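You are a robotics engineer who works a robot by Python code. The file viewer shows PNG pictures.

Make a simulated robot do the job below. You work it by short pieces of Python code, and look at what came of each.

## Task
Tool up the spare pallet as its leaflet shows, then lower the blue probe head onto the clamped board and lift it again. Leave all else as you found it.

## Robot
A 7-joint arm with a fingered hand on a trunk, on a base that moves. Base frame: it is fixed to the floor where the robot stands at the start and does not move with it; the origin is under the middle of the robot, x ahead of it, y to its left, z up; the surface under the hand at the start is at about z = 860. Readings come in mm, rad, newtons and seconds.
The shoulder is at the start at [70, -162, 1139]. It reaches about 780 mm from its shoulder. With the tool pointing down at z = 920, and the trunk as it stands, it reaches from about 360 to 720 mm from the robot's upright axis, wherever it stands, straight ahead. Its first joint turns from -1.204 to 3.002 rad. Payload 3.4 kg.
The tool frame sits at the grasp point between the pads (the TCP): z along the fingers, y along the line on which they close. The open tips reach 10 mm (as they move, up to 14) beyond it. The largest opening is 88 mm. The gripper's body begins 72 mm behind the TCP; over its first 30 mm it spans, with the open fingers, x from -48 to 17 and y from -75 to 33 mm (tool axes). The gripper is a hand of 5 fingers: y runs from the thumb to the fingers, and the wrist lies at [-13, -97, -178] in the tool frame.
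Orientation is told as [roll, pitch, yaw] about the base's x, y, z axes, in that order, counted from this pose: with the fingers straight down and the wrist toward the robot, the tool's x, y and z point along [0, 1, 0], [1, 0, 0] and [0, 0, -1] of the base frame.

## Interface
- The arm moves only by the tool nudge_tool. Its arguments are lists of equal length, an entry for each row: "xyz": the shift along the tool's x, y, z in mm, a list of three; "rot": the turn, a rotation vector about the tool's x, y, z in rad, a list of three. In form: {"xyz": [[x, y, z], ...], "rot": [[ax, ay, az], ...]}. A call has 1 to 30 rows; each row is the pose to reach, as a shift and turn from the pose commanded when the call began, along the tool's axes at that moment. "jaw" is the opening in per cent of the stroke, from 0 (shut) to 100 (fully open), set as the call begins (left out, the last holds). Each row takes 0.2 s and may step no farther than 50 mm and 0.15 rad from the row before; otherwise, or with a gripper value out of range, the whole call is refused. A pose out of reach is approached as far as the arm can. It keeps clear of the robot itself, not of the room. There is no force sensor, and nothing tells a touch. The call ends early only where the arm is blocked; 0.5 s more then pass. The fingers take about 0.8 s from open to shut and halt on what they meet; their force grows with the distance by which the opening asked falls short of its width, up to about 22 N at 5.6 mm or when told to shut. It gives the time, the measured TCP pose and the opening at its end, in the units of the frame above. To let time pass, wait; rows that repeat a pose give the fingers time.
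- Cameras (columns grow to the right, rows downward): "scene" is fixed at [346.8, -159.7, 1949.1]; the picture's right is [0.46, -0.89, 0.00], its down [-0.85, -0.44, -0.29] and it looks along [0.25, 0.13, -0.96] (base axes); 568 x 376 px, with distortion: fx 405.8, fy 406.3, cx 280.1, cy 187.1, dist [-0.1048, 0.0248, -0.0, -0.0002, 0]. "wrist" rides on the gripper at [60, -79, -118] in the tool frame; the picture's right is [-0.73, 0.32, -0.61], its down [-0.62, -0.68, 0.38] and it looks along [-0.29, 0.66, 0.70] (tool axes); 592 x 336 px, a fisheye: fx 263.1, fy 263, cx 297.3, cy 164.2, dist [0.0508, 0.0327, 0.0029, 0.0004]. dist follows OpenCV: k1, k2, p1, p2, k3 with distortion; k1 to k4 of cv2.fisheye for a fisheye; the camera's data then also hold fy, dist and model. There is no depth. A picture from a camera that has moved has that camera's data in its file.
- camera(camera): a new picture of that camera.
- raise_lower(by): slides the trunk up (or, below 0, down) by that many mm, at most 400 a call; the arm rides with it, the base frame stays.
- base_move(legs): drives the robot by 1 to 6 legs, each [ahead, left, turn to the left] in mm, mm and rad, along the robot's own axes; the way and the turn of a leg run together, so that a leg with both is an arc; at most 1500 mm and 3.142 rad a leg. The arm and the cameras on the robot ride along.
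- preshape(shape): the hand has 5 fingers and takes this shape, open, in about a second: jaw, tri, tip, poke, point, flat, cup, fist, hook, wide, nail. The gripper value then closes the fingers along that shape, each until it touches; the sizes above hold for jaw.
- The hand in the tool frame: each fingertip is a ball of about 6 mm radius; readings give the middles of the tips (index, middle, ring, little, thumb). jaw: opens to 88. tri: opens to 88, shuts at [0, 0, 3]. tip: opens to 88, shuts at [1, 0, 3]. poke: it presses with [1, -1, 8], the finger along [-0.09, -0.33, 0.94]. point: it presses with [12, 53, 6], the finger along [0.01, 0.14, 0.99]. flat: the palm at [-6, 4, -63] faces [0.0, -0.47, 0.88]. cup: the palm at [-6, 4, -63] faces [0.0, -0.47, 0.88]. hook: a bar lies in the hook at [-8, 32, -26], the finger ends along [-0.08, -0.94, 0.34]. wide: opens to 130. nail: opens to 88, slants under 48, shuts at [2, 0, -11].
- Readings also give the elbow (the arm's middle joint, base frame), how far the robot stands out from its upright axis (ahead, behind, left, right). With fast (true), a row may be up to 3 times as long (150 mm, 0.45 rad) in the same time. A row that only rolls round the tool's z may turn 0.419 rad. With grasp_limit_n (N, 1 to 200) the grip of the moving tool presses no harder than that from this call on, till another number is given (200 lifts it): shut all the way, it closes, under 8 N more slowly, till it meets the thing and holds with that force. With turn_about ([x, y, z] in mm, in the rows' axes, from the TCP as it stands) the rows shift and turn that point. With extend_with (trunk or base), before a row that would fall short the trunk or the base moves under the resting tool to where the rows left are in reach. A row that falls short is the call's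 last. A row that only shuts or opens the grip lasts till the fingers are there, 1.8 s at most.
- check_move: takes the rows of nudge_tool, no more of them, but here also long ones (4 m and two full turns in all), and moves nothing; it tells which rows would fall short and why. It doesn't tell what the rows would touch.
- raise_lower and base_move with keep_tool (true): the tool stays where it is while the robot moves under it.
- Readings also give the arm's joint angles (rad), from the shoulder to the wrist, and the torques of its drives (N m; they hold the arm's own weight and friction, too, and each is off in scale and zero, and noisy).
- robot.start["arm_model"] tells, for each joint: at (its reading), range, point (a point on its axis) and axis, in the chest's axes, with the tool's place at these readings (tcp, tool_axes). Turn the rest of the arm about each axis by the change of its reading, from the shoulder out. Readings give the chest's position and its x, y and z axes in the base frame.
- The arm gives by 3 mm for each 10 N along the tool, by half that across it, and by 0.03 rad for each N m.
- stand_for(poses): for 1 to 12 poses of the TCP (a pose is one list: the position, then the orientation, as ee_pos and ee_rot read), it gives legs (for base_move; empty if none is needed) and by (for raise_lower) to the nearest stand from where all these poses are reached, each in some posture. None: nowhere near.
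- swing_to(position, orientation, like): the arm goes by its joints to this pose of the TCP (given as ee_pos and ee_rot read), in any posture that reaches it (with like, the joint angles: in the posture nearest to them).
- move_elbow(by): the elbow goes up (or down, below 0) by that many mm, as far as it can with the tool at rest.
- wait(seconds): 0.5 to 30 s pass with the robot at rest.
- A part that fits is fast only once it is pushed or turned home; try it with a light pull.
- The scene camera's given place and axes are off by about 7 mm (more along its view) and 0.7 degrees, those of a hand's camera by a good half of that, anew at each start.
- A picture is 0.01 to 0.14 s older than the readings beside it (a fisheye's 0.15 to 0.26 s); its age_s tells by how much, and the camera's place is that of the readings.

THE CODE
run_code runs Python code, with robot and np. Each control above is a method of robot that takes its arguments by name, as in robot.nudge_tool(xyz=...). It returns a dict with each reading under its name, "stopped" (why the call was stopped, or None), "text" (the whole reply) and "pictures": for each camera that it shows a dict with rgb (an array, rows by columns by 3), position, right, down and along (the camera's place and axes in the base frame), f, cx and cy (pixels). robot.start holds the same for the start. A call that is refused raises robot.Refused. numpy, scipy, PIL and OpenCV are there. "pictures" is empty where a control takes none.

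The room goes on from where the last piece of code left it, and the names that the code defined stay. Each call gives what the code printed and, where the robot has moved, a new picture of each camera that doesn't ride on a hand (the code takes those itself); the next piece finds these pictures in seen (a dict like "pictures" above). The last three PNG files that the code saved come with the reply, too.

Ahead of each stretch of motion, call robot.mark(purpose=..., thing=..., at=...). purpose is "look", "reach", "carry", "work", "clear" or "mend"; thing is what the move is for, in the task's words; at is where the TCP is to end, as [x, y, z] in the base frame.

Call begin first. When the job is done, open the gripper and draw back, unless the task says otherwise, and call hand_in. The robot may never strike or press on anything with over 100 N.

Request:
begin()

```text
The code runs in /workdir/runs/start0.
t: 0.0
ee_pos: [456.0, -15.6, 1103.6]
ee_rot: [0.003, 0.0, 0.0]
width: 87.5
shape: jaw
fingertips: [[4.6, 48.7, 2.5], [-8.9, 49.8, 3.2], [-23.5, 50.8, 0.1], [-35.6, 47.8, -15.9], [0.4, -50.4, 1.7]]
joint angles: [2.559, 0.346, -2.206, 2.04, 1.655, -0.977, 1.564]
joint torques: [9.49, 0.01, 2.55, -3.53, -0.48, 0.05, -0.01]
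elbow: [248.1, -246.1, 1377.5]
trunk travel left (down, up): [-625.0, 315.0]
robot x, y, heading: [-0.3, -3.4, -0.003]
stands out: [520.0, 261.0, 261.0, 314.0]
chest position: [1.0, -1.1, 1138.2]
chest axes: [[1.0, 0.0, -0.0006], [0.0, 1.0, 0.0011], [0.0006, -0.0011, 1.0]]
at 0 s; pictures: scene
```

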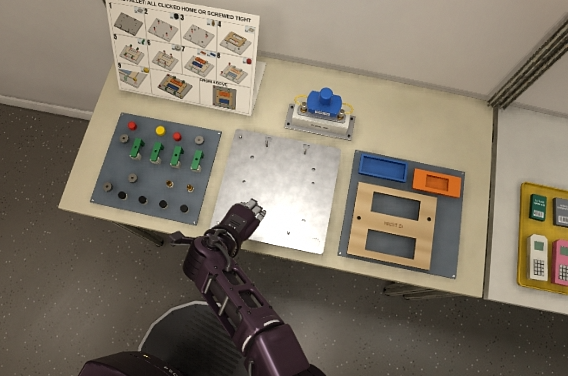

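```python
from PIL import Image
import cv2, pickle
print(robot.start.keys())
print(robot.start['arm_model'])
s=robot.start['pictures']['scene']
print({k:v for k,v in s.items() if k!='rgb'})
r=robot.camera(camera='wrist')
w=r['pictures']['wrist']
print({k:v for k,v in w.items() if k!='rgb'})
def save(img,name,sc=2,box=None):
    if box is not None:
        img=img[box[1]:box[3],box[0]:box[2]]
    im=cv2.resize(img,None,fx=sc,fy=sc,interpolation=cv2.INTER_CUBIC)
    Image.fromarray(im).save(name)
save(s['rgb'],'scene.png',3)
save(w['rgb'],'wrist.png',3)
save(s['rgb'],'leaf.png',8,(100,0,270,120))
```

```text
dict_keys(['stopped', 'text', 't', 'ee_pos', 'ee_rot', 'width', 'shape', 'fingertips', 'joint angles', 'joint torques', 'elbow', 'trunk travel left (down, up)', 'robot x, y, heading', 'stands out', 'chest position', 'chest axes', 'pictures', 'arm_model'])
{'at': [2.55918, 0.34575, -2.2061, 2.04064, 1.65544, -0.97669, 1.56434], 'range': [[-1.15192, 2.96706], [-0.40143, 2.56563], [-2.56563, 2.56563], [0.03491, 2.51327], [-2.86234, 2.86234], [-1.41372, 1.41372], [-3.00197, 3.00197]], 'point': [[69.3, -93.8, 0.1], [69.3, -160.4, 0.2], [117.3, -191.7, 73.1], [247.5, -243.2, 240.3], [297.5, -172.9, 221.9], [358.2, -25.8, 143.0], [391.3, -25.9, 99.1]], 'axis': [[0.0, -1.0, 0.0011], [0.8354, -0.0006, -0.5496], [0.5171, -0.338, 0.7863], [-0.5619, 0.5589, 0.6098], [0.3415, 0.8282, -0.4444], [0.7982, -0.0059, 0.6024], [0.6024, -0.0009, -0.7982]], 'slides': [False, False, False, False, False, False, False], 'tcp': [455.2, -13.4, -34.7], 'tool_axes': [[0.0001, 1.0, -0.001], [1.0, -0.0001, 0.0007], [0.0007, -0.001, -1.0]]}
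{'position': array([ 346.8, -159.7, 1949.1]), 'right': array([ 0.4555, -0.8902,  0.    ]), 'down': array([-0.853 , -0.4364, -0.2862]), 'along': array([ 0.2548,  0.1304, -0.9582]), 'f': 405.8, 'cx': 280.1, 'cy': 187.1, 'fy': 406.3, 'dist': array([-0.1048,  0.0248, -0.    , -0.0002,  0.    ]), 'model': 'radial', 'age_s': 0.02}
{'position': array([ 377.5,   44.5, 1221.8]), 'right': array([ 0.3233, -0.7268,  0.6059]), 'down': array([-0.6806, -0.6234, -0.3848]), 'along': array([ 0.6575, -0.288 , -0.6962]), 'f': 263.1, 'cx': 297.3, 'cy': 164.2, 'fy': 263.0, 'dist': array([0.0508, 0.0327, 0.0029, 0.0004]), 'model': 'fisheye', 'age_s': 0.176}
at 0 s; pictures: scene.png, wrist.png, leaf.png
```

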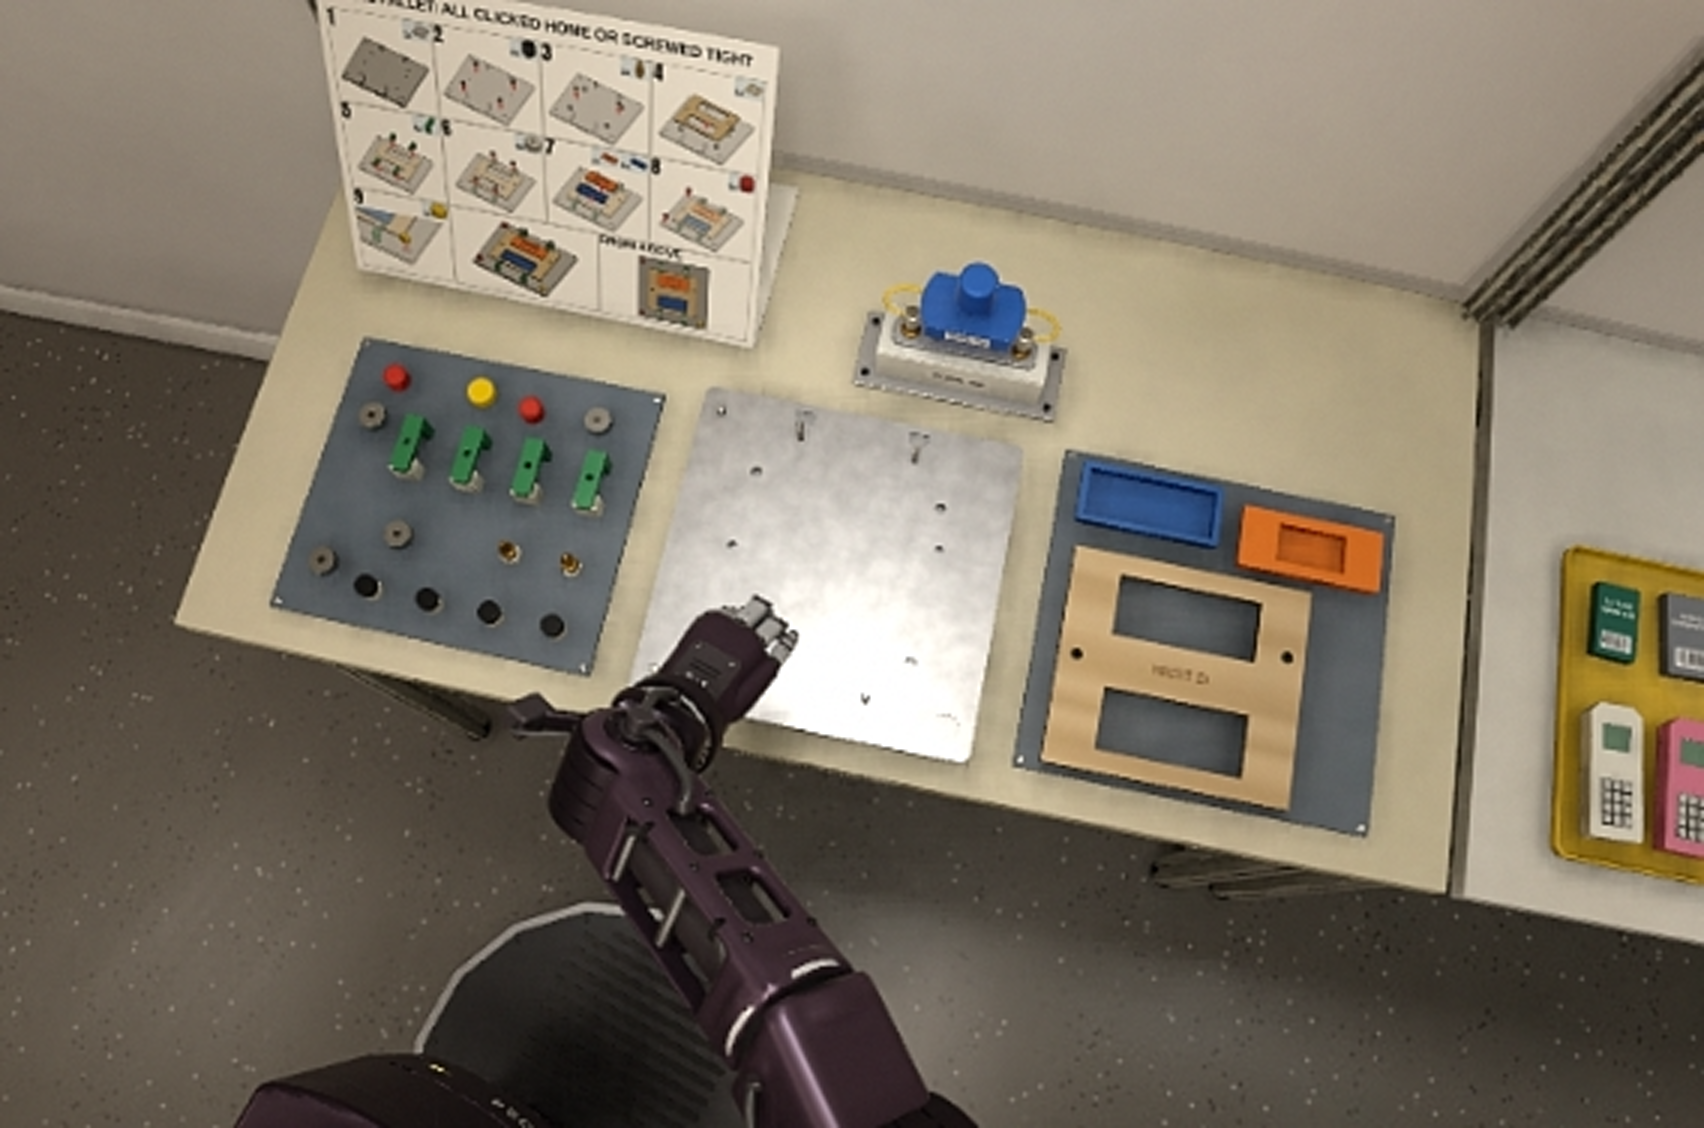

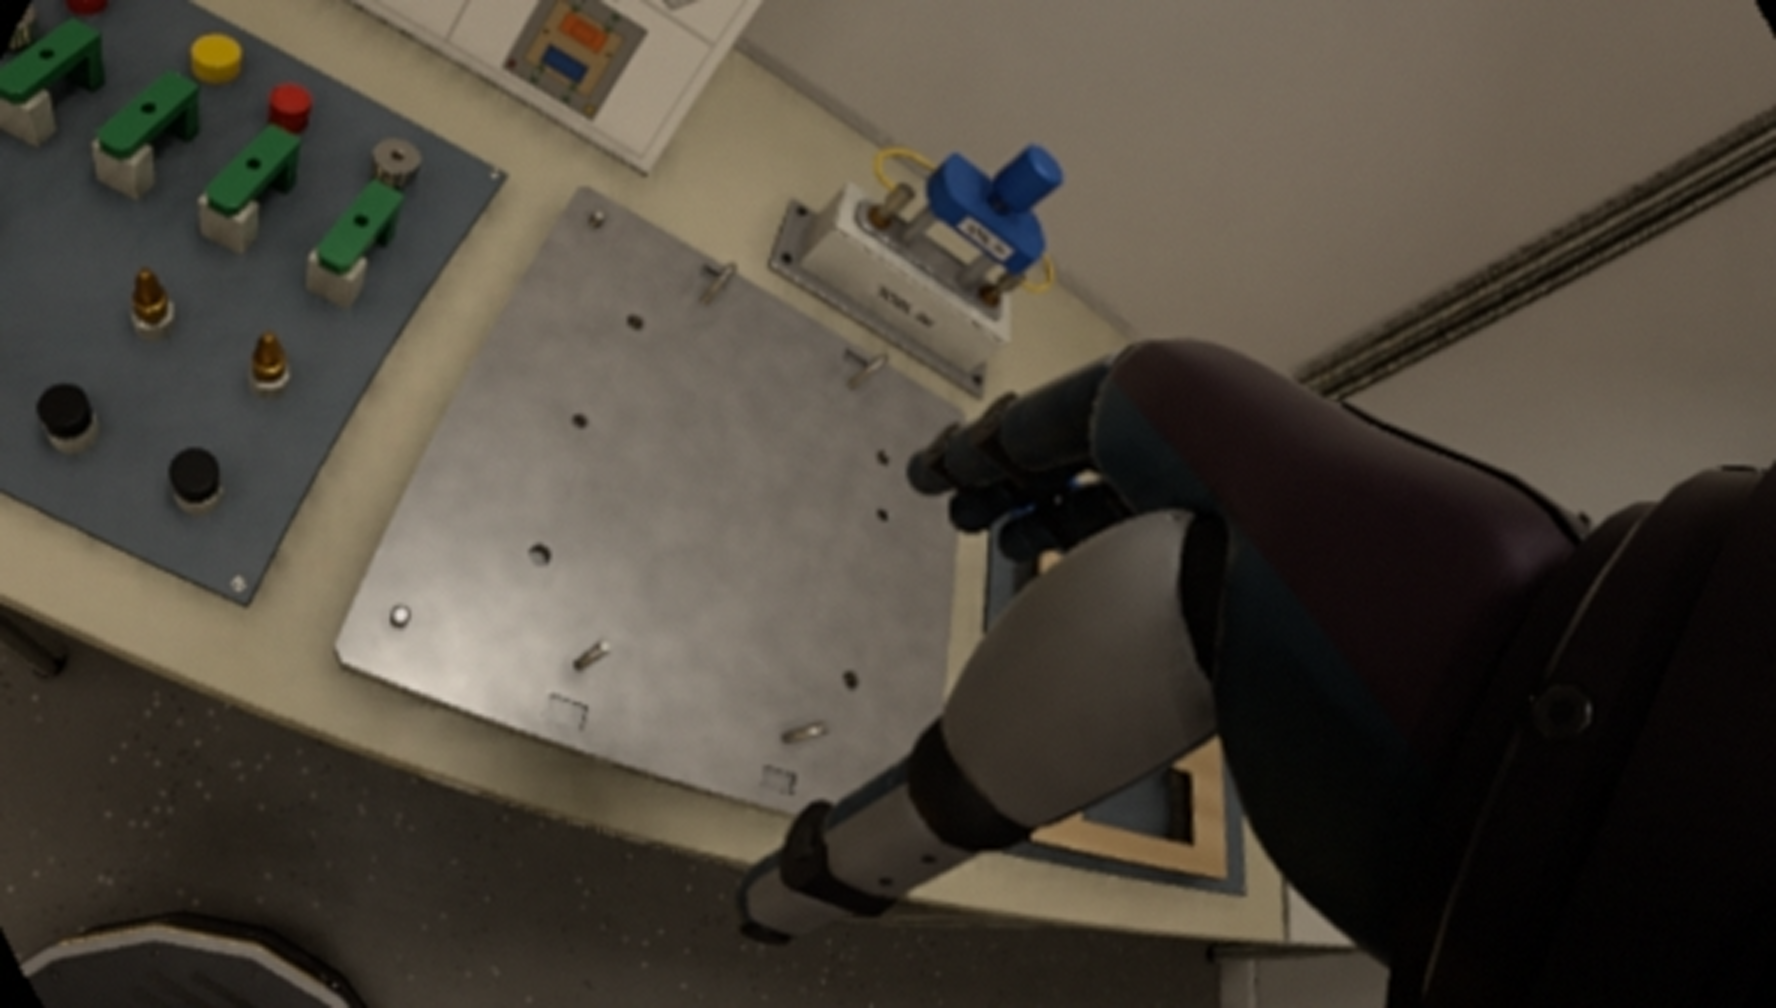

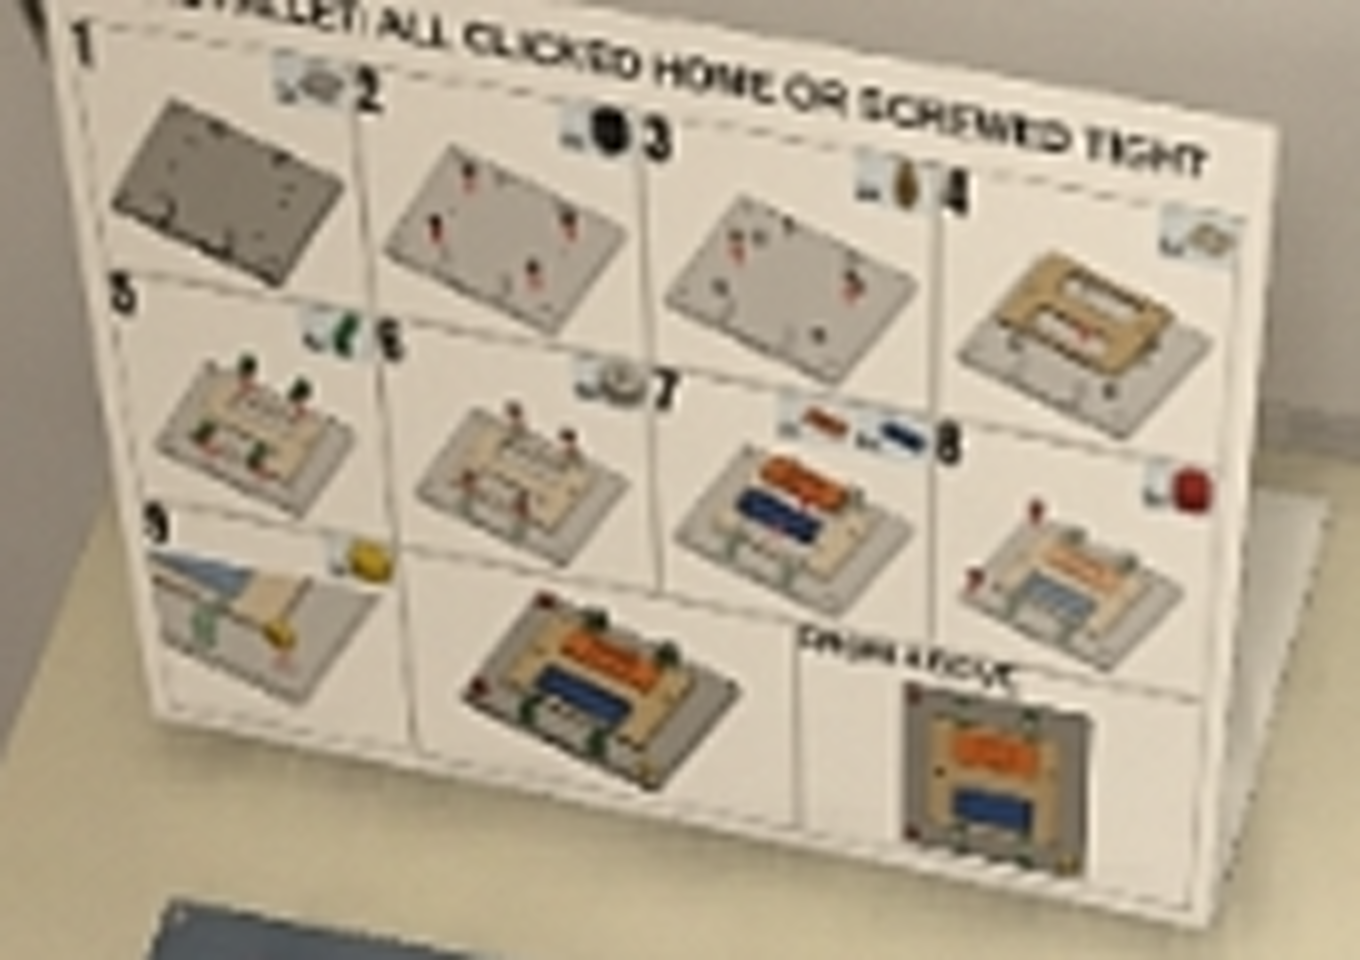

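```python
from scipy.spatial.transform import Rotation as Rot
from scipy.optimize import least_squares
np.set_printoptions(precision=2,suppress=True,linewidth=150)
R0=np.array([[0,1,0],[1,0,0],[0,0,-1.]]).T
def rpy2R(rpy): return Rot.from_euler('xyz',rpy).as_matrix()@R0
def R2rpy(R): return Rot.from_matrix(R@R0.T).as_euler('xyz')
def camR(c):
    M=np.array([c['right'],c['down'],c['along']]).T
    u,s_,vt=np.linalg.svd(M); return u@vt
def proj(c,P):
    P=np.atleast_2d(np.array(P,float)); q=(P-c['position'])@camR(c)
    d=c['dist']
    if c['model']=='fisheye':
        r=np.hypot(q[:,0],q[:,1]); th=np.arctan2(r,q[:,2])
        td=th*(1+d[0]*th**2+d[1]*th**4+d[2]*th**6+d[3]*th**8)
        x=q[:,0]/np.maximum(r,1e-9)*td; y=q[:,1]/np.maximum(r,1e-9)*td
    else:
        a=q[:,0]/q[:,2]; b=q[:,1]/q[:,2]; r2=a*a+b*b
        k=1+d[0]*r2+d[1]*r2**2+d[4]*r2**3
        x=a*k+2*d[2]*a*b+d[3]*(r2+2*a*a); y=b*k+d[2]*(r2+2*b*b)+2*d[3]*a*b
    return np.c_[c['f']*x+c['cx'],c['fy']*y+c['cy']]
def ray(c,uv):
    uv=np.atleast_2d(np.array(uv,float))
    x=(uv[:,0]-c['cx'])/c['f']; y=(uv[:,1]-c['cy'])/c['fy']; d=c['dist']
    if c['model']=='fisheye':
        td=np.hypot(x,y); th=td.copy()
        for i in range(30):
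            f=th*(1+d[0]*th**2+d[1]*th**4+d[2]*th**6+d[3]*th**8)-td
            fp=1+3*d[0]*th**2+5*d[1]*th**4+7*d[2]*th**6+9*d[3]*th**8
            th-=f/fp
        q=np.c_[x/np.maximum(td,1e-9)*np.sin(th),y/np.maximum(td,1e-9)*np.sin(th),np.cos(th)]
    else:
        a=x.copy();b=y.copy()
        for i in range(30):
            r2=a*a+b*b;k=1+d[0]*r2+d[1]*r2**2+d[4]*r2**3
            a=(x-2*d[2]*a*b-d[3]*(r2+2*a*a))/k; b=(y-d[2]*(r2+2*b*b)-2*d[3]*a*b)/k
        q=np.c_[a,b,np.ones_like(a)]; q/=np.linalg.norm(q,axis=1)[:,None]
    return q@camR(c).T
def onz(c,uv,z):
    d=ray(c,uv); t=(z-c['position'][2])/d[:,2]
    return c['position']+d*t[:,None]
def tri(cs,uvs):
    A=np.zeros((3,3));b=np.zeros(3)
    for c,uv in zip(cs,uvs):
        d=ray(c,uv)[0];M=np.eye(3)-np.outer(d,d);A+=M;b+=M@c['position']
    P=np.linalg.solve(A,b)
    return P,[float(np.linalg.norm(proj(c,P)[0]-uv)) for c,uv in zip(cs,uvs)]
def shot(cam='wrist',n=4):
    ims=[]
    for i in range(n):
        r=robot.camera(camera=cam);c=dict(r['pictures'][cam]);ims.append(c['rgb'].astype(np.float32))
    c['rgbf']=np.mean(ims,0);c['rgb']=np.clip(c['rgbf'],0,255).astype(np.uint8)
    c['diff']=float(np.std(ims[0]-ims[-1]))
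    for k in ['ee_pos','ee_rot','width','fingertips','joint angles']:
        if k in r: c[k]=r[k]
    return c
S0=shot('scene',8);W0=shot('wrist',8)
print(S0['diff'],W0['diff'],W0.keys())
print(robot.camera(camera='wrist')['text'])
def u3(x,y): return np.array([(x+.5)/3-.5,(y+.5)/3-.5])
pairs={'pin_far':((721,410),(597,217)),'h1':((756,470),(635,321)),'h2':((732,544),(580,420)),'h3':((940,507),(882,457)),'h4':((939,548),(882,515)),'h5':((911,661),(851,679)),
'traycorn':((657,400),(494,175)),'traycorn2':((584,667),(238,583)),'yellow':((481,390),(216,52)),'red2':((531,407),(290,100)),'nut':((597,419),(396,156)),'blk':((552,625),(194,470)),'blk2':((488,611),(64,406)),'knob':((979,277),(1042,163))}
for k,(a,b) in pairs.items(): print(k,tri([S0,W0],[u3(*a),u3(*b)]))
```

```text
1.2193760871887207 1.2427325248718262 dict_keys(['position', 'right', 'down', 'along', 'f', 'cx', 'cy', 'fy', 'dist', 'model', 'age_s', 'rgb', 'rgbf', 'diff'])
taken
pin_far (array([712.23, 151.7 , 883.23]), [1.483339669210081, 2.3820521638987215])
h1 (array([673.02,  92.5 , 881.67]), [1.8815657505363583, 3.1462842143207523])
h2 (array([597.34,  76.97, 886.39]), [1.8914140791205731, 3.503576145539222])
h3 (array([716.52, -75.03, 884.78]), [1.37279479515032, 2.0321942202841794])
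h4 (array([679.65, -91.57, 885.31]), [1.5318030419960478, 2.33904338465953])
h5 (array([ 572.36, -114.05,  891.65]), [1.1590310154562504, 1.9629393883968183])
traycorn (array([700.41, 218.12, 864.77]), [1.398386952904657, 2.2596526791367926])
traycorn2 (array([437.57, 142.34, 876.91]), [1.9805662506517223, 4.5104024740125785])
yellow (array([632.18, 381.06, 865.48]), [0.7422043678904542, 1.3156928782600599])
red2 (array([637.8 , 323.96, 870.35]), [0.9943816411992248, 1.7511303903463933])
nut (array([654.76, 256.89, 873.89]), [1.4340586658935788, 2.4689726406209243])
blk (array([463.63, 198.24, 850.64]), [1.5882380150690305, 3.362577167716804])
blk2 (array([448.72, 268.87, 833.6 ]), [0.7297169785586484, 1.5553518669819035])
knob (array([ 869.52,  -27.07, 1029.6 ]), [1.404513295735126, 1.8467407862231626])
at 0 s; pictures: none, as the robot has not moved
```

```python
def ortho(c,O,ex,ey,W,H,res,gain=1.0):
    # O top-left 3D, ex right, ey down
    xs=np.arange(int(W/res))*res; ys=np.arange(int(H/res))*res
    X,Y=np.meshgrid(xs,ys)
    P=np.array(O)+X.reshape(-1,1)*np.array(ex)+Y.reshape(-1,1)*np.array(ey)
    uv=proj(c,P).reshape(X.shape+(2,)).astype(np.float32)
    im=cv2.remap(c.get('rgbf',c['rgb'].astype(np.float32)),uv[...,0],uv[...,1],cv2.INTER_CUBIC)
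    return np.clip(im*gain,0,255).astype(np.uint8)
S0=shot('scene',16)
def u8(x,y): return np.array([(x+.5)/8-.5+100,(y+.5)/8-.5])
src=np.array([u8(40,-70),u8(1280,125),u8(1210,928),u8(160,722)],np.float32)
dst=np.array([[0,0],[1600,0],[1600,1200],[0,1200]],np.float32)
Hm=cv2.getPerspectiveTransform(src,dst)
im=cv2.warpPerspective(S0['rgbf'],Hm,(1600,1200),flags=cv2.INTER_LANCZOS4)
Image.fromarray(np.clip(im,0,255).astype(np.uint8)).save('leaf.png')
for uv in [(178,622),(1445,888),(655,665),(968,765),(1022,445),(708,388)]:
    print(uv,onz(S0,u3(*uv),860),onz(S0,u3(*uv),872))
Image.fromarray(ortho(S0,[950,550,872],[0,-1,0],[-1,0,0],1150,650,0.7)).save('top.png')
```

```text
(178, 622) [[297.2  521.84 860.  ]] [[297.75 514.33 872.  ]]
(1445, 888) [[ 612.13 -628.78  860.  ]] [[ 609.2  -623.62  872.  ]]
(655, 665) [[471.83  95.46 860.  ]] [[470.45  92.65 872.  ]]
(968, 765) [[ 519.98 -198.16  860.  ]] [[ 518.07 -197.74  872.  ]]
(1022, 445) [[ 820.8  -112.96  860.  ]] [[ 815.58 -113.47  872.  ]]
(708, 388) [[735.29 185.64 860.  ]] [[731.01 181.84 872.  ]]
at 0 s; pictures: leaf.png, top.png
```

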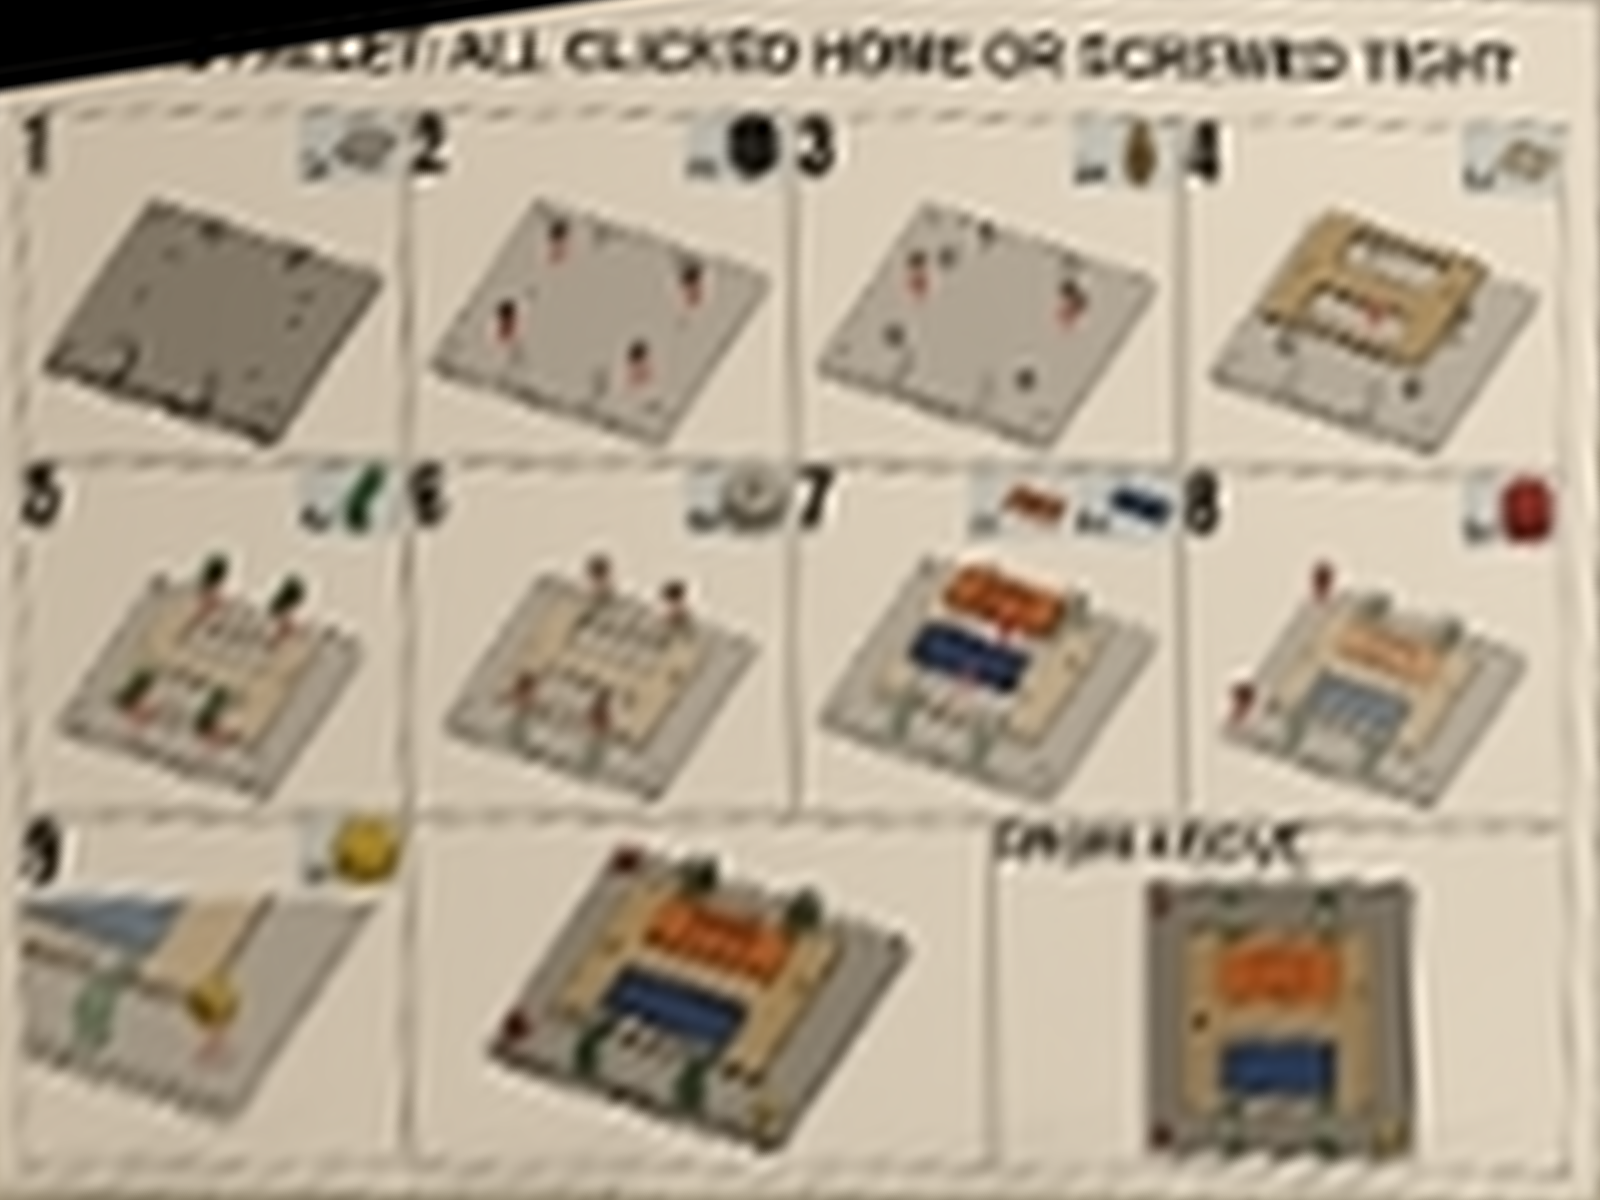

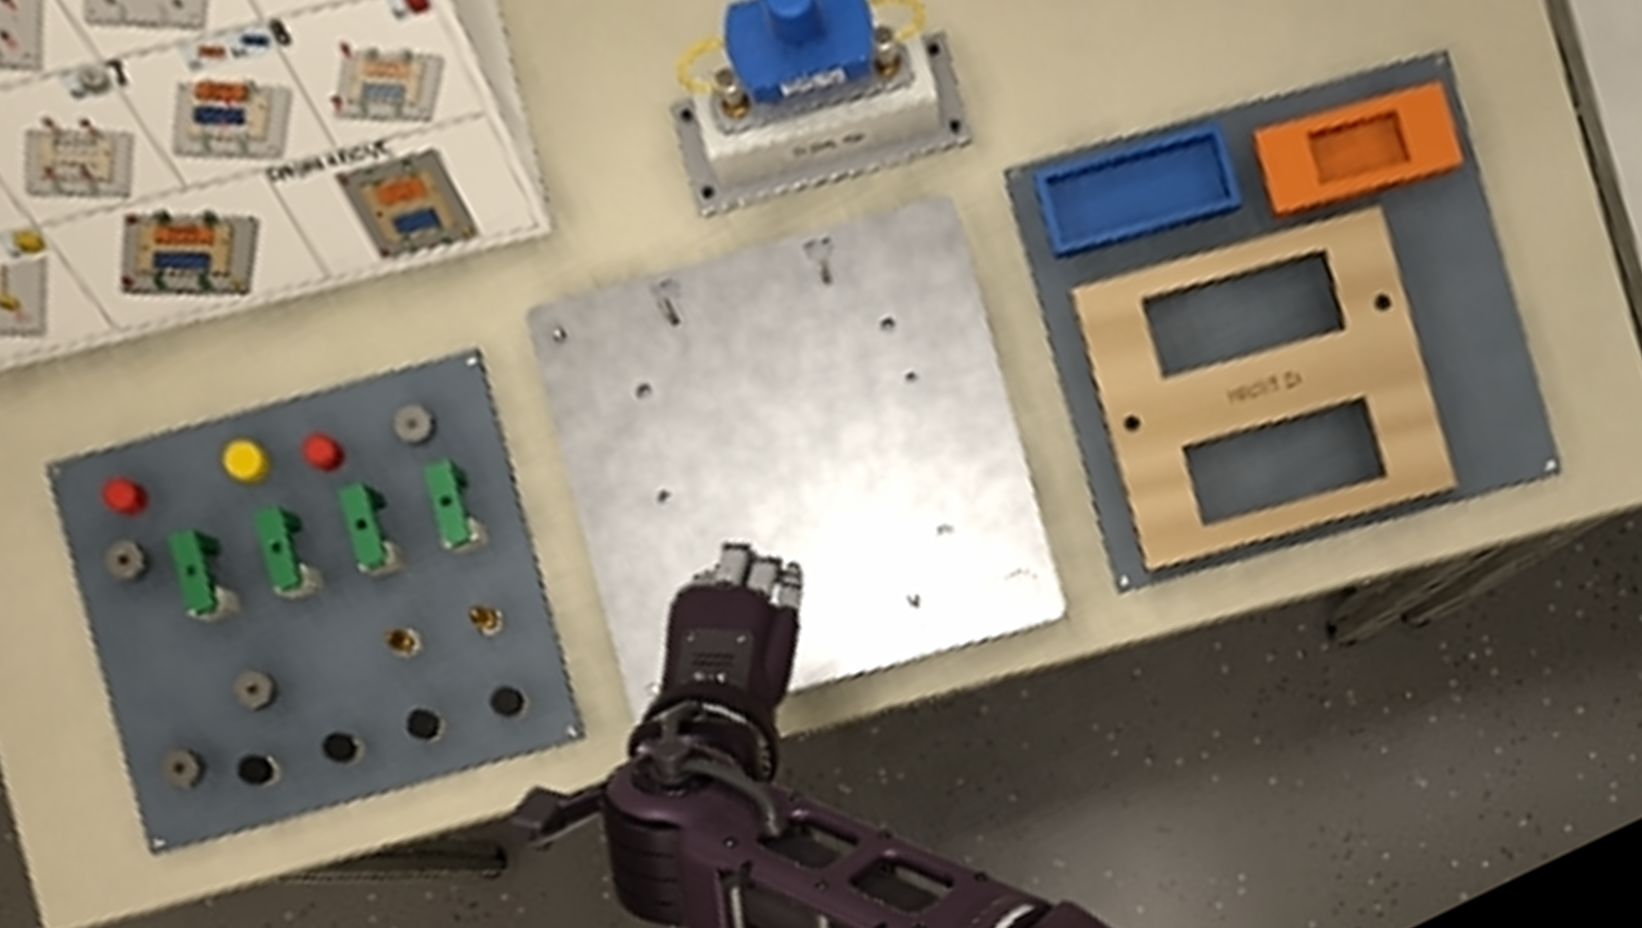

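```python
AM=robot.start['arm_model']
q0=np.array(AM['at']);PT=np.array(AM['point']);AX=np.array(AM['axis']);AX/=np.linalg.norm(AX,axis=1)[:,None]
RNG=np.array(AM['range']);TCP0=np.array(AM['tcp']);TA=np.array(AM['tool_axes']).T
def rod(a,t):
    K=np.array([[0,-a[2],a[1]],[a[2],0,-a[0]],[-a[1],a[0],0]]);return np.eye(3)+np.sin(t)*K+(1-np.cos(t))*K@K
def fk(q,full=False):
    R=np.eye(3);t=np.zeros(3);pts=[];axs=[]
    for i in range(7):
        pts.append(R@PT[i]+t);axs.append(R@AX[i])
        Ri=rod(AX[i],q[i]-q0[i]);t=R@(PT[i]-Ri@PT[i])+t;R=R@Ri
    p=R@TCP0+t;Rt=R@TA
    return (p,Rt,np.array(pts),np.array(axs)) if full else (p,Rt)
def ik(p,R,qs,it=60,marg=0.05):
    q=qs.copy()
    for k in range(it):
        pp,Rt,pts,axs=fk(q,True)
        e=np.r_[(p-pp)/300,Rot.from_matrix(R@Rt.T).as_rotvec()]
        if np.linalg.norm(e)<1e-3: return q,True
        J=np.r_[np.cross(axs,pp-pts).T/300,axs.T]
        mid=RNG.mean(1);half=(RNG[:,1]-RNG[:,0])/2
        x=(q-mid)/half; Wt=np.diag(1/(1+20*x**8))
        dq=Wt@J.T@np.linalg.solve(J@Wt@J.T+0.002*np.eye(6),e)
        dq*=min(1,0.3/np.abs(dq).max())
        q=np.clip(q+dq,RNG[:,0]+marg,RNG[:,1]-marg)
    return q,False
TH=np.radians(15.0)
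EU=np.array([np.cos(TH),np.sin(TH),0]);EV=np.array([-np.sin(TH),np.cos(TH),0]);EZ=np.array([0,0,1.])
def B(u,v,z): return u*EU+v*EV+z*EZ
def T(p): p=np.array(p);return np.stack([p@EU,p@EV,p@EZ],-1)
def Rz(a): return rod(EZ,a)
print('leaflet br',T(tri([S0,W0],[u3(752,347),u3(648,172)])[0]))
def yawrange(stand,P,z=900):
    su,sv,hd,cz=stand
    Rc=Rz(TH+hd);pc=B(su,sv,cz);p=Rc.T@(B(P[0],P[1],z)-pc)
    az=np.arctan2(p[1]+160,p[0]-69)
    q,ok=ik(p,Rz(az)@R0,q0,100)
    if not ok: return None
    out=[]
    for sg in(-1,1):
        qq=q;a=az
        while abs(a-az)<3.2:
            q2,ok=ik(p,Rz(a+sg*0.1)@R0,qq,30)
            if not ok:break
            qq=q2;a+=sg*0.1
        out.append(int(np.degrees(a+hd)))
    return out
pts={'redL':(700,280),'nutL':(500,300),'blkL':(495,250),'blkR':(495,70),'grnL':(645,250),'grnR':(645,60),'studNL':(480,-115),'studNR':(480,-228),'studFL':(720,-115),'studFR':(720,-228),'nest':(575,-490),'orange':(715,-610),'blue':(715,-450)}
for stand in [(100,130,0,1139),(130,130,0,1139),(130,100,0.2,1139),(130,130,0,1250),(130,0,0,1200)]:
    print(stand,{k:yawrange(stand,P) for k,P in pts.items()})
```

```text
leaflet br [804.64 -49.26 868.31]
(100, 130, 0, 1139) {'redL': [-9, 76], 'nutL': [-12, 159], 'blkL': [-33, 172], 'blkR': [-57, 200], 'grnL': [-38, 110], 'grnR': [-80, 119], 'studNL': None, 'studNR': [-38, 105], 'studFL': [-83, 71], 'studFR': [-94, 48], 'nest': [-111, 2], 'orange': None, 'blue': None}
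(130, 130, 0, 1139) {'redL': [-19, 94], 'nutL': [-9, 173], 'blkL': [-25, 186], 'blkR': None, 'grnL': [-42, 123], 'grnR': [-85, 126], 'studNL': None, 'studNR': None, 'studFL': [-89, 82], 'studFR': [-95, 59], 'nest': [-119, 12], 'orange': None, 'blue': [-56, -39]}
(130, 100, 0.2, 1139) {'redL': [-40, 108], 'nutL': [-22, 183], 'blkL': [-49, 93], 'blkR': None, 'grnL': [-56, 132], 'grnR': [-77, 139], 'studNL': None, 'studNR': None, 'studFL': [-77, 94], 'studFR': [-83, 76], 'nest': [-80, 10], 'orange': None, 'blue': [-91, -5]}
(130, 130, 0, 1250) {'redL': [-14, 83], 'nutL': [1, 162], 'blkL': [-13, 192], 'blkR': [1, 202], 'grnL': [-36, 118], 'grnR': [-91, 51], 'studNL': [-22, 166], 'studNR': [-58, 148], 'studFL': [-100, 76], 'studFR': [-106, 47], 'nest': [-113, -4], 'orange': None, 'blue': None}
(130, 0, 0, 1200) {'redL': None, 'nutL': [45, 108], 'blkL': [19, 140], 'blkR': [-42, 95], 'grnL': [19, 82], 'grnR': [-65, 129], 'studNL': None, 'studNR': None, 'studFL': [-81, 96], 'studFR': [-93, 84], 'nest': [-115, 61], 'orange': None, 'blue': [-98, 27]}
at 0 s; pictures: none, as the robot has not moved
```

```python
ST={}
def upd(r):
    ST.update({k:v for k,v in r.items() if k not in('pictures',)}); return r
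upd(robot.start)
def brief(r=None):
    r=r or ST
    e=np.array(r['ee_rot']); Rt=Rz(-TH)@rpy2R(e)
    print('t',r['t'],'T',T(r['ee_pos']),'rpyT',np.degrees(R2rpy(Rt)),'w',r['width'],'stop',r.get('stopped'),'q',np.array(r['joint angles']),'chest',T(r['chest position']))
def drive(u,v,hd=0.0,**kw):
    x,y,h=ST['robot x, y, heading'];tg=B(u,v,0);d=Rz(-h)@(tg-np.array([x,y,0]));th=TH+hd-h
    k=(th/2)/np.sin(th/2) if abs(th)>1e-6 else 1
    a=Rz(-th/2)@d*k
    return upd(robot.base_move(legs=[[float(a[0]),float(a[1]),float(th)]],**kw))
def shot(cam='wrist',n=4):
    ims=[]
    for i in range(n):
        r=robot.camera(camera=cam);c=dict(r['pictures'][cam]);ims.append(c['rgb'].astype(np.float32))
    c['rgbf']=np.mean(ims,0);c['rgb']=np.clip(c['rgbf'],0,255).astype(np.uint8)
    for k in ['ee_pos','ee_rot','width','fingertips','joint angles','robot x, y, heading','t']: c[k]=ST[k]
    return c
for k in ['ee_pos','ee_rot','width','fingertips','joint angles','robot x, y, heading','t']: W0[k]=ST[k]
robot.mark(purpose='reach',thing='parts tray and leaflet',at=B(576,95,1104).tolist())
r=drive(120,105);print(r['text']);brief()
W1=shot();S1=shot('scene',8)
def show(c,name='w.png',sc=3,box=None,g=1.0):
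    im=np.clip(255*(c['rgbf']/255)**(1/1.35)*g,0,255).astype(np.uint8) if c['model']=='fisheye' else c['rgb']
    save(im,name,sc,box)
show(W1)
```

```text
t: 1.8
ee_pos: [534.8, 242.9, 1102.6]
ee_rot: [0.001, 0.002, 0.265]
width: 87.5
shape: jaw
fingertips: [[4.6, 48.7, 2.5], [-8.9, 49.8, 3.2], [-23.5, 50.8, 0.1], [-35.6, 47.8, -15.9], [0.4, -50.4, 1.7]]
joint angles: [2.559, 0.346, -2.206, 2.04, 1.655, -0.976, 1.564]
joint torques: [9.69, 0.61, 2.54, -3.55, -0.47, 0.04, -0.01]
elbow: [391.1, -33.6, 1376.9]
trunk travel left (down, up): [-625.0, 315.0]
robot x, y, heading: [90.1, 142.0, 0.267]
stands out: [521.0, 261.0, 261.0, 314.0]
chest position: [91.0, 135.9, 1138.6]
chest axes: [[0.9652, 0.2615, -0.0012], [-0.2615, 0.9652, 0.0006], [0.0013, -0.0003, 1.0]]
t 1.8 T [ 579.44   96.21 1102.6 ] rpyT [0.06 0.11 0.18] w 87.5 stop None q [ 2.56  0.35 -2.21  2.04  1.66 -0.98  1.56] chest [ 123.07  107.72 1138.6 ]
at 2 s; pictures: scene, w.png
```

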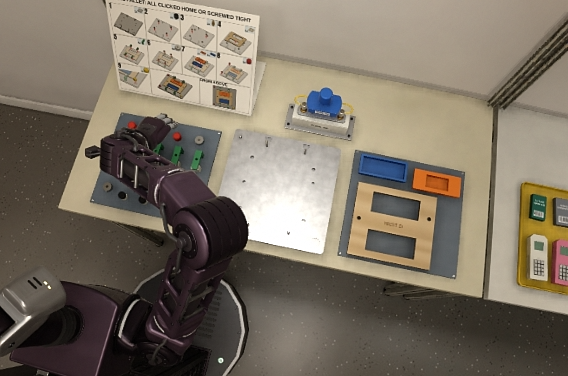

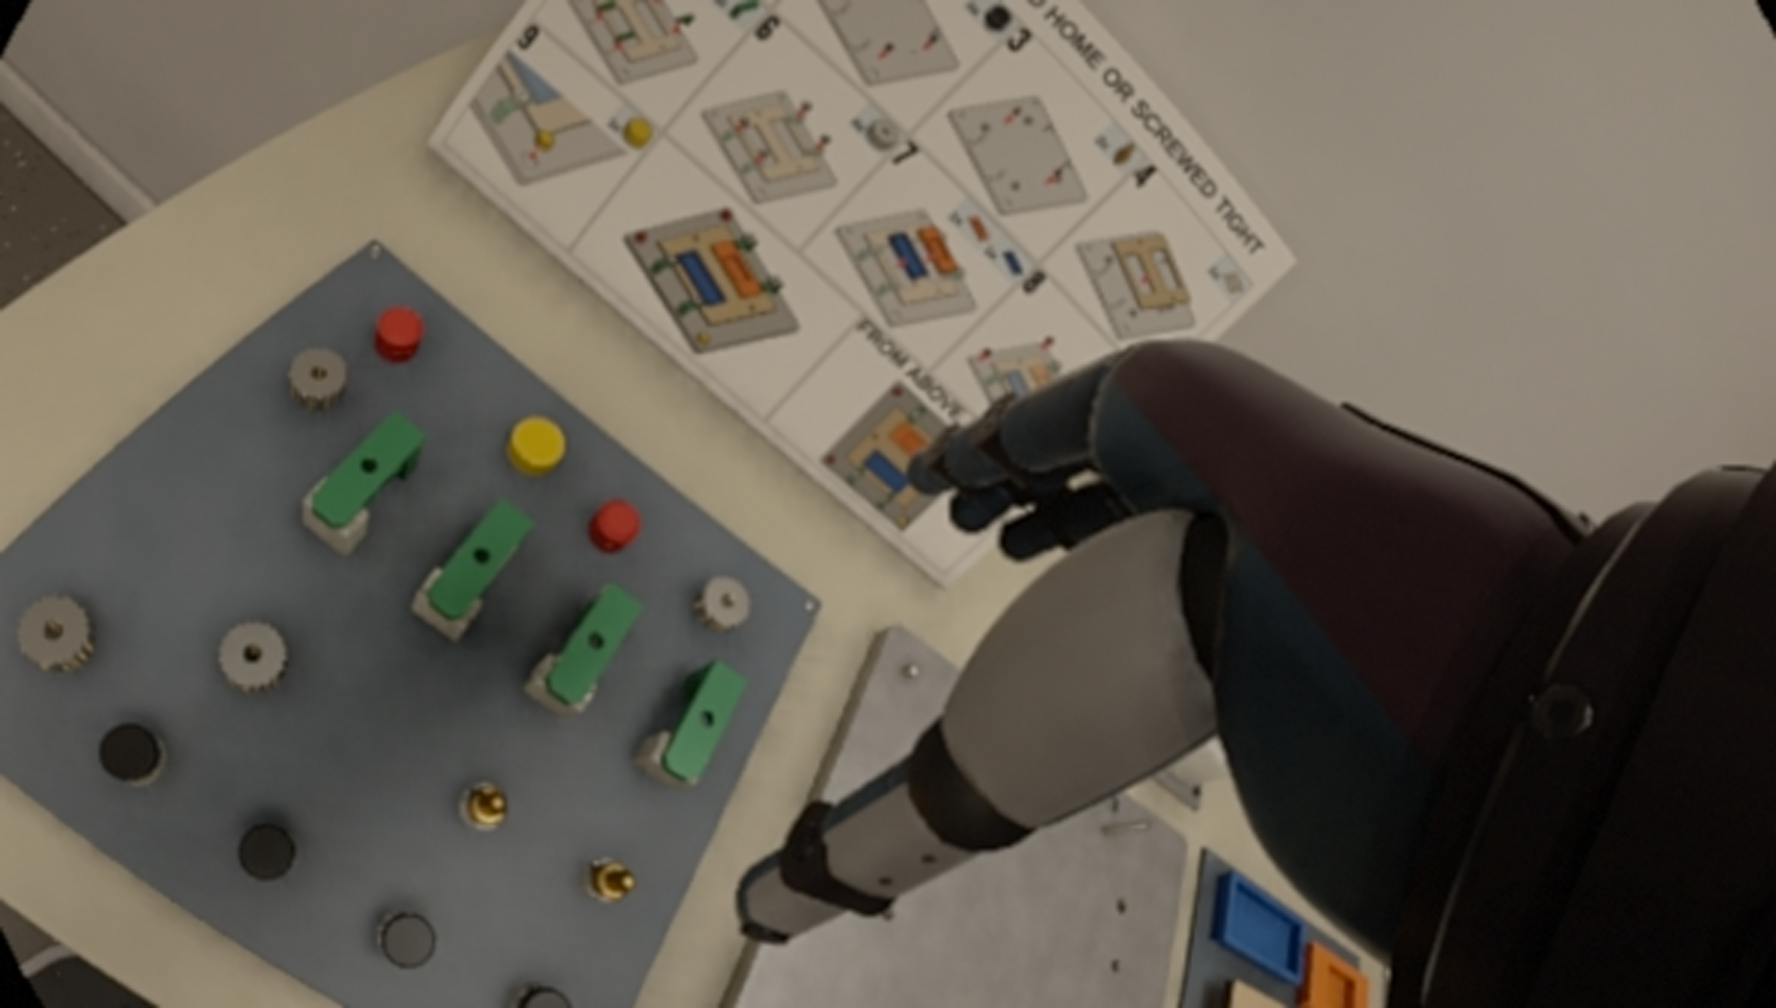

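```python
LC={}
for k,(a,b) in {'tr':((779,46),(1297,260)),'br':((752,347),(945,585)),'bl':((359,271),(430,145))}.items():
    P,e=tri([S0,W1],[u3(*a),u3(*b)]);LC[k]=P;print(k,T(P),e)
for k,(a,b) in {'br':((648,172),(945,585)),'traycorn':((494,175),(810,605)),'yellow':((216,52),(537,443)),'red2':((290,100),(616,521)),'nut':((396,156),(727,600)),'blk2':((64,406),(408,940)),'g4':((361,220),(708,718)),'g3':((253,163),(596,640)),'g2':((149,107),(481,555)),'g1':((46,53),(369,465)),'pin':((597,217),(911,668)),'h3':((882,457),(1121,906)),'h4':((882,515),(1115,966))}.items():
    P,e=tri([W0,W1],[u3(*a),u3(*b)]);print(k,T(P),e)
def handeye(c):
    R=rpy2R(c['ee_rot']);return R.T@(c['position']-np.array(c['ee_pos'])),R.T@camR(c)
print(handeye(W0),handeye(W1))
```

```text
tr [ 954.53  -52.34 1125.79] [1.64508140679326, 2.1827211189732156]
br [801.08 -46.78 872.41] [1.1655424437847455, 1.76937078186201]
bl [814.28 373.   856.75] [1.2495646214293588, 2.0468825804178783]
br [806.26 -53.44 863.24] [0.5690561615356541, 0.5851744028263077]
traycorn [728.67  25.12 866.65] [0.5232536329878034, 0.5497859337372909]
yellow [694.96 191.89 880.21] [0.6342412271982043, 0.6977145295302415]
red2 [688.12 138.55 882.  ] [0.7888983394479319, 0.8614343313956836]
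nut [690.51  71.54 881.87] [0.2962567090408366, 0.31701039518818697]
blk2 [485.72 114.94 888.03] [0.762708421579583, 0.7924279680184764]
g4 [626.26  56.54 900.35] [0.5444525618617692, 0.5775336449930556]
g3 [625.67 116.82 900.27] [0.5229436442197772, 0.5689378109275999]
g2 [624.82 176.56 900.77] [0.7562691654857717, 0.8348357528244614]
g1 [623.36 236.06 902.13] [0.39420706447740445, 0.43614149066279784]
pin [726.61 -41.41 880.79] [0.3984264931797406, 0.4089521789049483]
h3 [ 673.69 -263.03  877.82] [0.6062706070701435, 0.5762535998422994]
h4 [ 634.19 -270.79  876.59] [0.4908865897185745, 0.4613788509856681]
(array([  60.45,  -78.5 , -118.02]), array([[-0.73, -0.62, -0.29],
       [ 0.32, -0.68,  0.66],
       [-0.61,  0.38,  0.7 ]])) (array([  60.03,  -79.72, -118.88]), array([[-0.73, -0.62, -0.29],
       [ 0.32, -0.68,  0.66],
       [-0.61,  0.38,  0.7 ]]))
at 2 s; pictures: none, as the robot has not moved
```

```python
from scipy.spatial.transform import Slerp
from scipy.interpolate import PchipInterpolator
RT=Rz(TH)
def ori(yaw=0,pitch=0,roll=0):
    # table-frame orientation (deg): pitch<0 lifts the fingers forward
    return RT@rpy2R(np.radians([roll,pitch,yaw]))
CMD={}
def sync():
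    CMD['p']=np.array(ST['ee_pos'],float);CMD['R']=rpy2R(ST['ee_rot'])
sync()
def rows_for(poses):
    p0,Rc=CMD['p'],CMD['R']
    xyz=[(Rc.T@(p-p0)).tolist() for p,R in poses]
    rot=[Rot.from_matrix(Rc.T@R).as_rotvec().tolist() for p,R in poses]
    return xyz,rot
def plan(wps,v=42,w=0.135,ease=True,nmin=1,blend=25,endslow=0.0):
    # wps: list of (p_base,R); returns rows along a rounded path
    P=[CMD['p']]+[np.array(p,float) for p,R in wps];Rs=[CMD['R']]+[R for p,R in wps]
    L=[max(np.linalg.norm(P[i+1]-P[i])/v,Rot.from_matrix(Rs[i].T@Rs[i+1]).magnitude()/w,1e-3) for i in range(len(wps))]
    s=np.r_[0,np.cumsum(L)];tot=s[-1]
    sl=Slerp(s,Rot.from_matrix(np.array(Rs)));P=np.array(P)
    if ease and tot>1.5:
        ra=min(1.5,tot/2);rb=min(2.0+endslow,tot/1.2)
        n=int(np.ceil(tot+ra/2+rb/2));tt=np.linspace(0,n,2001)
        vel=np.minimum(1,np.minimum(tt/ra,(n-tt)/rb));cs=np.cumsum(vel);cs=cs/cs[-1]*tot
        ss=np.interp(np.arange(1,n+1),tt,cs)
    else:
        n=max(nmin,int(np.ceil(tot-1e-6)));ss=np.arange(1,n+1)/n*tot
    ss[-1]=tot
    out=[]
    for x in ss:
        h=min(blend/v,x,tot-x)
        xs=np.clip(x+np.linspace(-h,h,7),0,tot)
        p=np.array([np.interp(xs,s,P[:,k]).mean() for k in range(3)])
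        out.append((p,sl(min(x,tot)).as_matrix()))
    return out
def run(poses,**kw):
    r=None
    while poses:
        ch,poses=poses[:30],poses[30:]
        xyz,rot=rows_for(ch)
        r=upd(robot.nudge_tool(xyz=xyz,rot=rot,**kw))
        CMD['p'],CMD['R']=ch[-1]
        if r['stopped']:
            print('STOPPED',r['stopped']);sync();break
    return r
def check(poses):
    k=max(1,int(np.ceil(len(poses)/30)));ps=poses[::-1][::k][::-1]
    xyz,rot=rows_for(ps);return robot.check_move(xyz=xyz,rot=rot)['text']
HE_t,HE_R=handeye(W0)
def vcam(p,R):
    c={k:W0[k] for k in['f','fy','cx','cy','dist','model']};M=R@HE_R
    c.update(position=p+R@HE_t,right=M[:,0],down=M[:,1],along=M[:,2]);return c
LO=B(950,372,1125);LX=-EV;LY=(B(805,0,863)-B(950,0,1125));LY/=np.linalg.norm(LY)
LN=np.cross(LY,LX);print(T(LN))
def LP(a,b): return LO+a*LX+b*LY
Image.fromarray(ortho(W1,LP(-10,-10),LX,LY,440,320,0.27,1.5)).save('leaf.png')
for (u,v,z,yaw,pit,rol) in [(740,190,1050,10,-35,0),(750,190,1060,10,-35,20),(750,190,1060,10,-35,-20),(760,120,1060,0,-35,0)]:
    c=vcam(B(u,v,z),ori(yaw,pit,rol))
    print((u,v,z,yaw,pit,rol),T(c['position']),'dist',(c['position']-LO)@LN,'tcp',(B(u,v,z)-LO)@LN)
    print(proj(c,[LP(0,0),LP(210,0),LP(420,0),LP(0,150),LP(210,150),LP(420,150),LP(0,300),LP(210,300),LP(420,300)]).round().astype(int).tolist())
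```

```text
[-0.87  0.    0.48]
(740, 190, 1050, 10, -35, 0) [ 599.51  226.61 1101.65] dist 295.3513823569348 tcp 147.42134117922808
[[241, 20], [356, 126], [445, 222], [153, 92], [285, 214], [396, 306], [61, 186], [200, 314], [331, 394]]
(750, 190, 1060, 10, -35, 20) [ 609.49  181.92 1122.76] dist 296.8370759161317 tcp 143.5141496698907
[[238, 62], [374, 131], [503, 209], [172, 148], [317, 238], [464, 316], [109, 246], [248, 351], [404, 425]]
(750, 190, 1060, 10, -35, -20) [ 618.83  265.54 1088.88] dist 272.2619664987379 tcp 143.5141496698907
[[245, -18], [330, 126], [386, 234], [126, 37], [242, 202], [327, 304], [-7, 128], [138, 294], [255, 378]]
(760, 120, 1060, 0, -35, 0) [ 628.    180.45 1111.65] dist 275.26432751064203 tcp 134.76471227291302
[[165, -36], [294, 75], [399, 181], [63, 47], [211, 174], [347, 273], [-32, 160], [127, 290], [282, 368]]
at 2 s; pictures: leaf.png
```

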